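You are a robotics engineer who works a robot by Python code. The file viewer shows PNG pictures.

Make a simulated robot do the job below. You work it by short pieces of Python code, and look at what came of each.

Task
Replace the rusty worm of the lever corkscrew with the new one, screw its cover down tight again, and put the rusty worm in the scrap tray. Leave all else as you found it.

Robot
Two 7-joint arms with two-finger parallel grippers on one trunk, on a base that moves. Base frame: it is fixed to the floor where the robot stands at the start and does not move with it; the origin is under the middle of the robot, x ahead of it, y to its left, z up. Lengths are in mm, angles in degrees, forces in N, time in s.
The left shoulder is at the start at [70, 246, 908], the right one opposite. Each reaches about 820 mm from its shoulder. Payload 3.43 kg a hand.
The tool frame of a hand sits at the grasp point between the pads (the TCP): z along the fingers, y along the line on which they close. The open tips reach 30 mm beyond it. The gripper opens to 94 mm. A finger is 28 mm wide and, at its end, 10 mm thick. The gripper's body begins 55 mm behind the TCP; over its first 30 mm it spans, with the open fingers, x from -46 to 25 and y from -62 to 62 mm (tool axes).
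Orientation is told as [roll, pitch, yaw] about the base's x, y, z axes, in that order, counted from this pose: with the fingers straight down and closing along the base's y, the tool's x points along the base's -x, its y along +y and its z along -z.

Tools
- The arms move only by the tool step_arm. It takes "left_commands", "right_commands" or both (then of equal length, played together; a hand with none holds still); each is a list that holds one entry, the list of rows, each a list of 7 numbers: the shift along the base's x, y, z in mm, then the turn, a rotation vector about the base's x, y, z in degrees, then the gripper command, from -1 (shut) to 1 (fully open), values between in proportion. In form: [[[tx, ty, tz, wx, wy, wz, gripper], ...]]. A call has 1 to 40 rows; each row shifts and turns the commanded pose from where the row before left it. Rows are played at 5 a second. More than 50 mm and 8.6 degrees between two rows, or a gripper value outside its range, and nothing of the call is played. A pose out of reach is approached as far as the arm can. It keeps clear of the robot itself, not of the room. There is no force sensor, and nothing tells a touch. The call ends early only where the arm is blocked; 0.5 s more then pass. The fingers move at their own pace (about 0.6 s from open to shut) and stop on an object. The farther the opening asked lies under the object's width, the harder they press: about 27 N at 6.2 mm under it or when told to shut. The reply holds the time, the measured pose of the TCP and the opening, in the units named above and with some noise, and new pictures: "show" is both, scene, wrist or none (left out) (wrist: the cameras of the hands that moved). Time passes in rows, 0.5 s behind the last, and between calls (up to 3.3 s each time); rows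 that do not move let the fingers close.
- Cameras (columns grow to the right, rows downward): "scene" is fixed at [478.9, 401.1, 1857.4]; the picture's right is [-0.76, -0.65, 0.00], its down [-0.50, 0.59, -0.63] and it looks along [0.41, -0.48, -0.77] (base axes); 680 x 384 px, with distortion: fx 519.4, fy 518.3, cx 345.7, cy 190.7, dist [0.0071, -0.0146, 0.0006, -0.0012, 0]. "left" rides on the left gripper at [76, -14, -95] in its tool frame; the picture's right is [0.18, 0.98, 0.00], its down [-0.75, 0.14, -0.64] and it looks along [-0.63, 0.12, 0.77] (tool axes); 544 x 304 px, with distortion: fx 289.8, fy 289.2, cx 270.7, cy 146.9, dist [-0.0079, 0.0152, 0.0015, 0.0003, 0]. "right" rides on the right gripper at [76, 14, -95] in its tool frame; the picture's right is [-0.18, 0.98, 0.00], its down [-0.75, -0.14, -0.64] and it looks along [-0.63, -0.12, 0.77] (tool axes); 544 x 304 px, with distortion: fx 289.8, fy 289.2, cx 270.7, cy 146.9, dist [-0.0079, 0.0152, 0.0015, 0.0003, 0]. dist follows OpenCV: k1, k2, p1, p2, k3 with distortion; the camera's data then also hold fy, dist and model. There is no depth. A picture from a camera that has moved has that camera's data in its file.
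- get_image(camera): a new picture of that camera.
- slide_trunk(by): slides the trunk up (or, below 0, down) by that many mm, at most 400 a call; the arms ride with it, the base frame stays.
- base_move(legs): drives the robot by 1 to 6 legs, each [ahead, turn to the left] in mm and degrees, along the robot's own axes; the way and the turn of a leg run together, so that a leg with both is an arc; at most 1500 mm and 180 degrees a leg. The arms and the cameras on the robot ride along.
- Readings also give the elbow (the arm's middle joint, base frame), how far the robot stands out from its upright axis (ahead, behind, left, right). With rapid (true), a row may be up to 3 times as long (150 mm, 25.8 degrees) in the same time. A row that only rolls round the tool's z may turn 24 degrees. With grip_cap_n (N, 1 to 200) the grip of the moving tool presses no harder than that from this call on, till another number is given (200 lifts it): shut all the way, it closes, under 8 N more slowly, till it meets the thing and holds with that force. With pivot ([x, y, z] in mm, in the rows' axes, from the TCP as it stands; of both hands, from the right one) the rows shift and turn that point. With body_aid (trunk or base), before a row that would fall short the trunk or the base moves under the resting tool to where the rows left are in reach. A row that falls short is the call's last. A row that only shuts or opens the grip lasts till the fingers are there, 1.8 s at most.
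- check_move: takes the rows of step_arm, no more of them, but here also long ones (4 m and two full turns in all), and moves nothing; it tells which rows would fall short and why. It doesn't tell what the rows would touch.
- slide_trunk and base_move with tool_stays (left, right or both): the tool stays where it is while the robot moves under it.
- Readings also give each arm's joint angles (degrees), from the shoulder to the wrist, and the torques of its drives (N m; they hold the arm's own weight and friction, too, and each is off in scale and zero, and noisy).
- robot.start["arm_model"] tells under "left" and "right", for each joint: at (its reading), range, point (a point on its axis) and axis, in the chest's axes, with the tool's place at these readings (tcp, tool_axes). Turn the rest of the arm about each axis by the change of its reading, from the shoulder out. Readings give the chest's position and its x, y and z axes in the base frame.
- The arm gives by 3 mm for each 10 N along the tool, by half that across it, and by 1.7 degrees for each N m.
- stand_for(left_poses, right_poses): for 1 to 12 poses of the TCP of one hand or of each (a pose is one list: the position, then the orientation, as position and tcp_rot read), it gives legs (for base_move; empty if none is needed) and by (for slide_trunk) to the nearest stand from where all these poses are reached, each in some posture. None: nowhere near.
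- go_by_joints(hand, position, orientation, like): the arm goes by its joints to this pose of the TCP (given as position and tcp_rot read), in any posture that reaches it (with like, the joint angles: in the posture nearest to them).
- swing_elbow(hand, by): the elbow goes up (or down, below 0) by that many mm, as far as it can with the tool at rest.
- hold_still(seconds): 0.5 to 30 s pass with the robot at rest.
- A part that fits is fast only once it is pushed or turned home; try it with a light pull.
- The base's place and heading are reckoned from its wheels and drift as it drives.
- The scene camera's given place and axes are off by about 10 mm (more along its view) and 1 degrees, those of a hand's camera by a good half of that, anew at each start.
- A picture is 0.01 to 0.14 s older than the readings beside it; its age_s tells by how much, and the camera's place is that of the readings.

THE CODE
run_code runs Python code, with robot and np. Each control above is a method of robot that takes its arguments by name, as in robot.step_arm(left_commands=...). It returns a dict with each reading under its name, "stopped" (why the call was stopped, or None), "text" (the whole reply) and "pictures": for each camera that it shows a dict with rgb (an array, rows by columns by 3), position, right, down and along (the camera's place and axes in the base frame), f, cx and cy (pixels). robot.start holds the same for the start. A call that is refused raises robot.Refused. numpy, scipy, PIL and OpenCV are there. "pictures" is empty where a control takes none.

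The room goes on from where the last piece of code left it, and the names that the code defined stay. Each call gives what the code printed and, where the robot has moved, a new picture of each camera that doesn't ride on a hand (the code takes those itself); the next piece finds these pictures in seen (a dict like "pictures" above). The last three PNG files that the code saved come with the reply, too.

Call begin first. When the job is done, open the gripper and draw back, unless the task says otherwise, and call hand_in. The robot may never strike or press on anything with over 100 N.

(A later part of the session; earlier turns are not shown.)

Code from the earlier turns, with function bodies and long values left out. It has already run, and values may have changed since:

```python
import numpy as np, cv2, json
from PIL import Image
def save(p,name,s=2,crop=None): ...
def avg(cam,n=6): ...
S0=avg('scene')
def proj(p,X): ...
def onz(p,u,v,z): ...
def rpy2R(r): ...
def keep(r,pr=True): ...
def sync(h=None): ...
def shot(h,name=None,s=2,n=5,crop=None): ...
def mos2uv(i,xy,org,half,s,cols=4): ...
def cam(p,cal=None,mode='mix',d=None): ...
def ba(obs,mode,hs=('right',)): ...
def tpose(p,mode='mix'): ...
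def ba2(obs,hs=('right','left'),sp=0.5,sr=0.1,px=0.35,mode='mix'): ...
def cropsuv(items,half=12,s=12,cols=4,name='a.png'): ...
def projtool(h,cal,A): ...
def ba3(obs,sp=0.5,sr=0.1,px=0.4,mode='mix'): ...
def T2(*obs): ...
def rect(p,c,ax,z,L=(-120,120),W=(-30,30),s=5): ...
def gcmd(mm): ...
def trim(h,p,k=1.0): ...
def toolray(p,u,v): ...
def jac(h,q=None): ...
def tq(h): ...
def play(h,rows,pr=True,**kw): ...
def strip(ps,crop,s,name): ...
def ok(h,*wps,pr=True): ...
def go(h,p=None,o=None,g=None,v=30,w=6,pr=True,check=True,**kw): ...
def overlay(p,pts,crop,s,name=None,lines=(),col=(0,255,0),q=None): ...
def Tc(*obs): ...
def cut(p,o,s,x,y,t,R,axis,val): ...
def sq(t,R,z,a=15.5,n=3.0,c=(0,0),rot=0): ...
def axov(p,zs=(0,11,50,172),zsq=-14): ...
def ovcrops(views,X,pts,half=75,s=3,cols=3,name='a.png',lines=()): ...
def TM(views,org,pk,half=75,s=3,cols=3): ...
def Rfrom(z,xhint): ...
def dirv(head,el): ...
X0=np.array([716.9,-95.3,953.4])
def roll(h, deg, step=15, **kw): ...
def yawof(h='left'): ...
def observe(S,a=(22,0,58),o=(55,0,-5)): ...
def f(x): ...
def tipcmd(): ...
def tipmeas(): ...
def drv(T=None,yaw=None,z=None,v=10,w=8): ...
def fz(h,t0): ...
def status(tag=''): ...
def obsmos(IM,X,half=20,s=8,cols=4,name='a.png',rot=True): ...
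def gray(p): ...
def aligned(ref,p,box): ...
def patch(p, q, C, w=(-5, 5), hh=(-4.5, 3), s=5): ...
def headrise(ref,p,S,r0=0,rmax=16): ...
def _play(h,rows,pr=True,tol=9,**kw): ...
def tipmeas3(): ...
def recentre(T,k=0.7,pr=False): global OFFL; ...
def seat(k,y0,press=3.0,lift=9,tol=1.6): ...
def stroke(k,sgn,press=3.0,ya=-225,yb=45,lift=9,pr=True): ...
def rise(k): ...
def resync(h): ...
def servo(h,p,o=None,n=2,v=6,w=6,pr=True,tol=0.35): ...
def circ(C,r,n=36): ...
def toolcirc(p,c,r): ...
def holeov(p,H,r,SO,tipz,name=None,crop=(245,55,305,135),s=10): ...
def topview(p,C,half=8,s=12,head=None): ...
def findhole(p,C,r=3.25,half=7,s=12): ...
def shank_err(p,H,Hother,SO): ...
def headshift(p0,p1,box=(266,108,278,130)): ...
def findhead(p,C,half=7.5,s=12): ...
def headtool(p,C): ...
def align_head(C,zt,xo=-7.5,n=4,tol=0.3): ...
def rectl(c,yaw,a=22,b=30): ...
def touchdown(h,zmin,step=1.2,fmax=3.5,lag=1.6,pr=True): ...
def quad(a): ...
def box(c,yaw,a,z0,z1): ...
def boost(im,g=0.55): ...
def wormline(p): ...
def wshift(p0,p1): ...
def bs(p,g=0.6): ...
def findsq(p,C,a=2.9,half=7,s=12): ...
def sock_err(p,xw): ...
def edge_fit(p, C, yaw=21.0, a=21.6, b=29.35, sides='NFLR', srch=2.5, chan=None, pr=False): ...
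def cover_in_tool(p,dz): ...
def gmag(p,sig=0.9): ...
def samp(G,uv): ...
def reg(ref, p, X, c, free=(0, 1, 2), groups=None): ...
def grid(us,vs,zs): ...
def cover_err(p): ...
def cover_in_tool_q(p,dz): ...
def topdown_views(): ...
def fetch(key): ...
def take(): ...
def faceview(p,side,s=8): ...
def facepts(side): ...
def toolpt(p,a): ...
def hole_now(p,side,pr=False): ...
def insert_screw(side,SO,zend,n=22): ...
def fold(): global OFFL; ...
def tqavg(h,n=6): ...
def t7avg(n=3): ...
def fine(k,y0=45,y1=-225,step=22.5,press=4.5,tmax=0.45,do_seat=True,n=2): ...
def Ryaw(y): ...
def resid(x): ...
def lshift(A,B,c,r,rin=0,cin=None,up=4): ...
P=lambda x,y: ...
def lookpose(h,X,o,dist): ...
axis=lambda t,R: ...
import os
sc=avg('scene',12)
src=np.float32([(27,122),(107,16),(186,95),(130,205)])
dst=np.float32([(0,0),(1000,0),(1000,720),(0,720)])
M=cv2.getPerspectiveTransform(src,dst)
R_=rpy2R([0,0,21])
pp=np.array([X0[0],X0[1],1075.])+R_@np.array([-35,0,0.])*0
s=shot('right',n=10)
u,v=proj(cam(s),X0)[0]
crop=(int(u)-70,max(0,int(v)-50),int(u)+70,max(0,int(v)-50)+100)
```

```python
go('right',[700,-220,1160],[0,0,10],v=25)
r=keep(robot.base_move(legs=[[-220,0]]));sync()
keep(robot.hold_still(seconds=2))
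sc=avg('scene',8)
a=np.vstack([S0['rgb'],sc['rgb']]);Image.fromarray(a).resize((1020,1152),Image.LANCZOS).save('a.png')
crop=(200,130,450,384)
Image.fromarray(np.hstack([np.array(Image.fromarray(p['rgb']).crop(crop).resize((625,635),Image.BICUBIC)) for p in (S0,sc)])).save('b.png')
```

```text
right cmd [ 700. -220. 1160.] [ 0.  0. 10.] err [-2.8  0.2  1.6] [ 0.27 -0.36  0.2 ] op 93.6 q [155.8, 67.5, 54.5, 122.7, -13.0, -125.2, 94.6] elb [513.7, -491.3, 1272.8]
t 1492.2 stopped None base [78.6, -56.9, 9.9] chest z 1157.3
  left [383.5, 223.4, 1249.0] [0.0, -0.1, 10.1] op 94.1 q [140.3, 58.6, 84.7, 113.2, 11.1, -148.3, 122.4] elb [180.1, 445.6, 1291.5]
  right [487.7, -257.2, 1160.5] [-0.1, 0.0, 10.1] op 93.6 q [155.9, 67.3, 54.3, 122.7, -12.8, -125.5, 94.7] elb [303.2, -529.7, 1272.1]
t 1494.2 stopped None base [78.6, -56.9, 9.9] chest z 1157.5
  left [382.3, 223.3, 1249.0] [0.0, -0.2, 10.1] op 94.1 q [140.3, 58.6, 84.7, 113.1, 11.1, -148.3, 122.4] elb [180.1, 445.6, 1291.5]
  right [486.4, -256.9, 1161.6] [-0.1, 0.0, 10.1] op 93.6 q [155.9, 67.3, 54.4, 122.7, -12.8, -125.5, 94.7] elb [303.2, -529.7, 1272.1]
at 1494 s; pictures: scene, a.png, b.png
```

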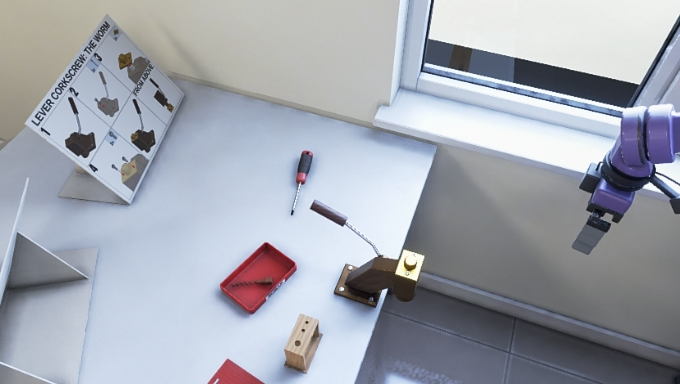

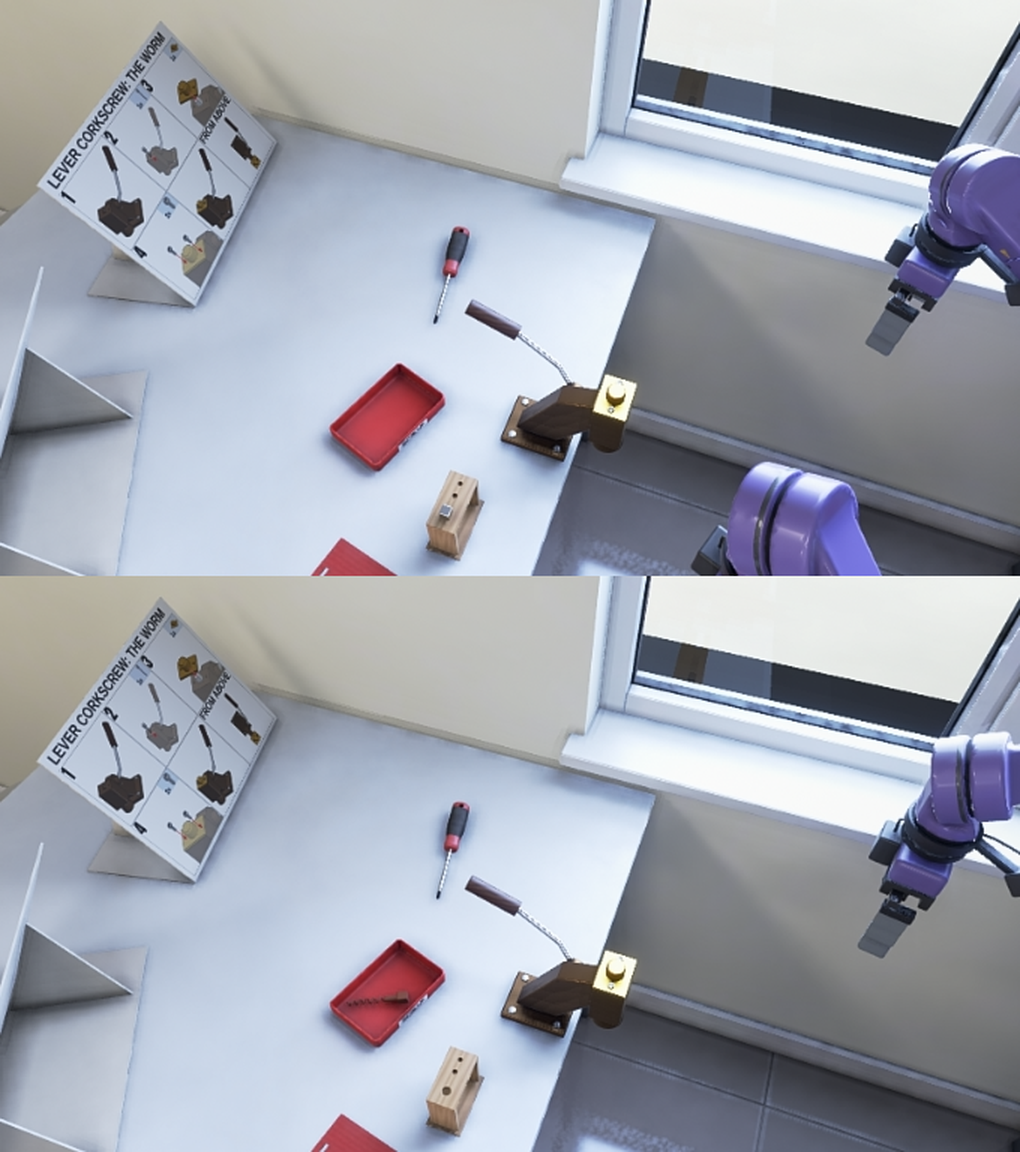

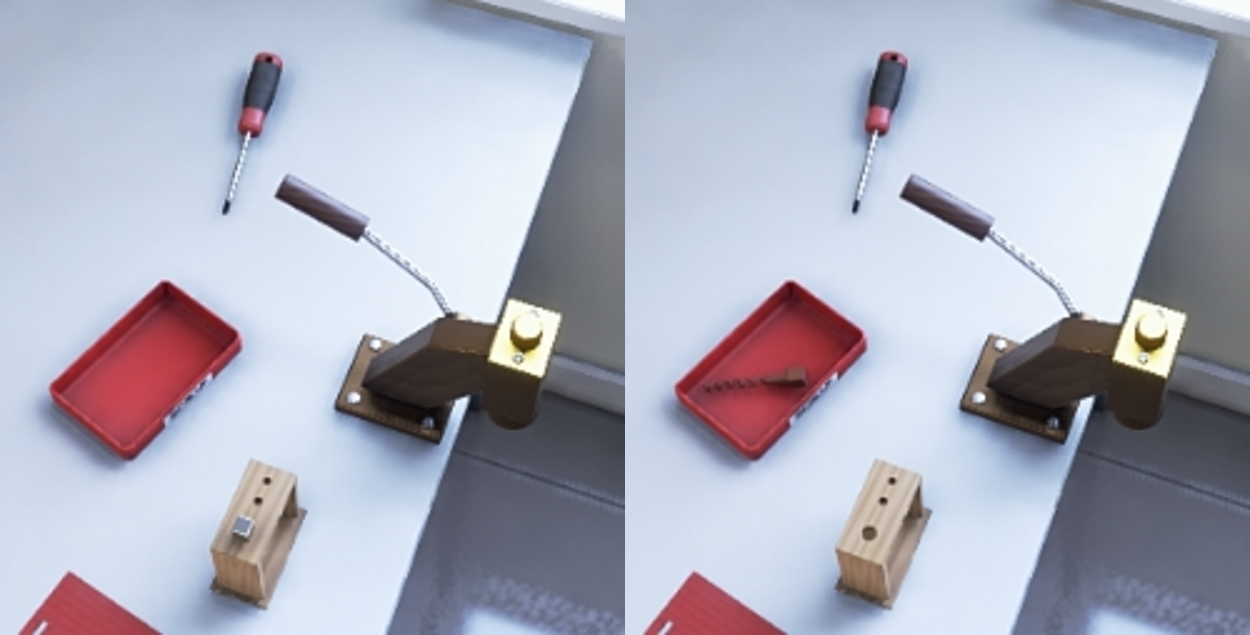

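Request:
hand_in()

```text
Handed in.
```

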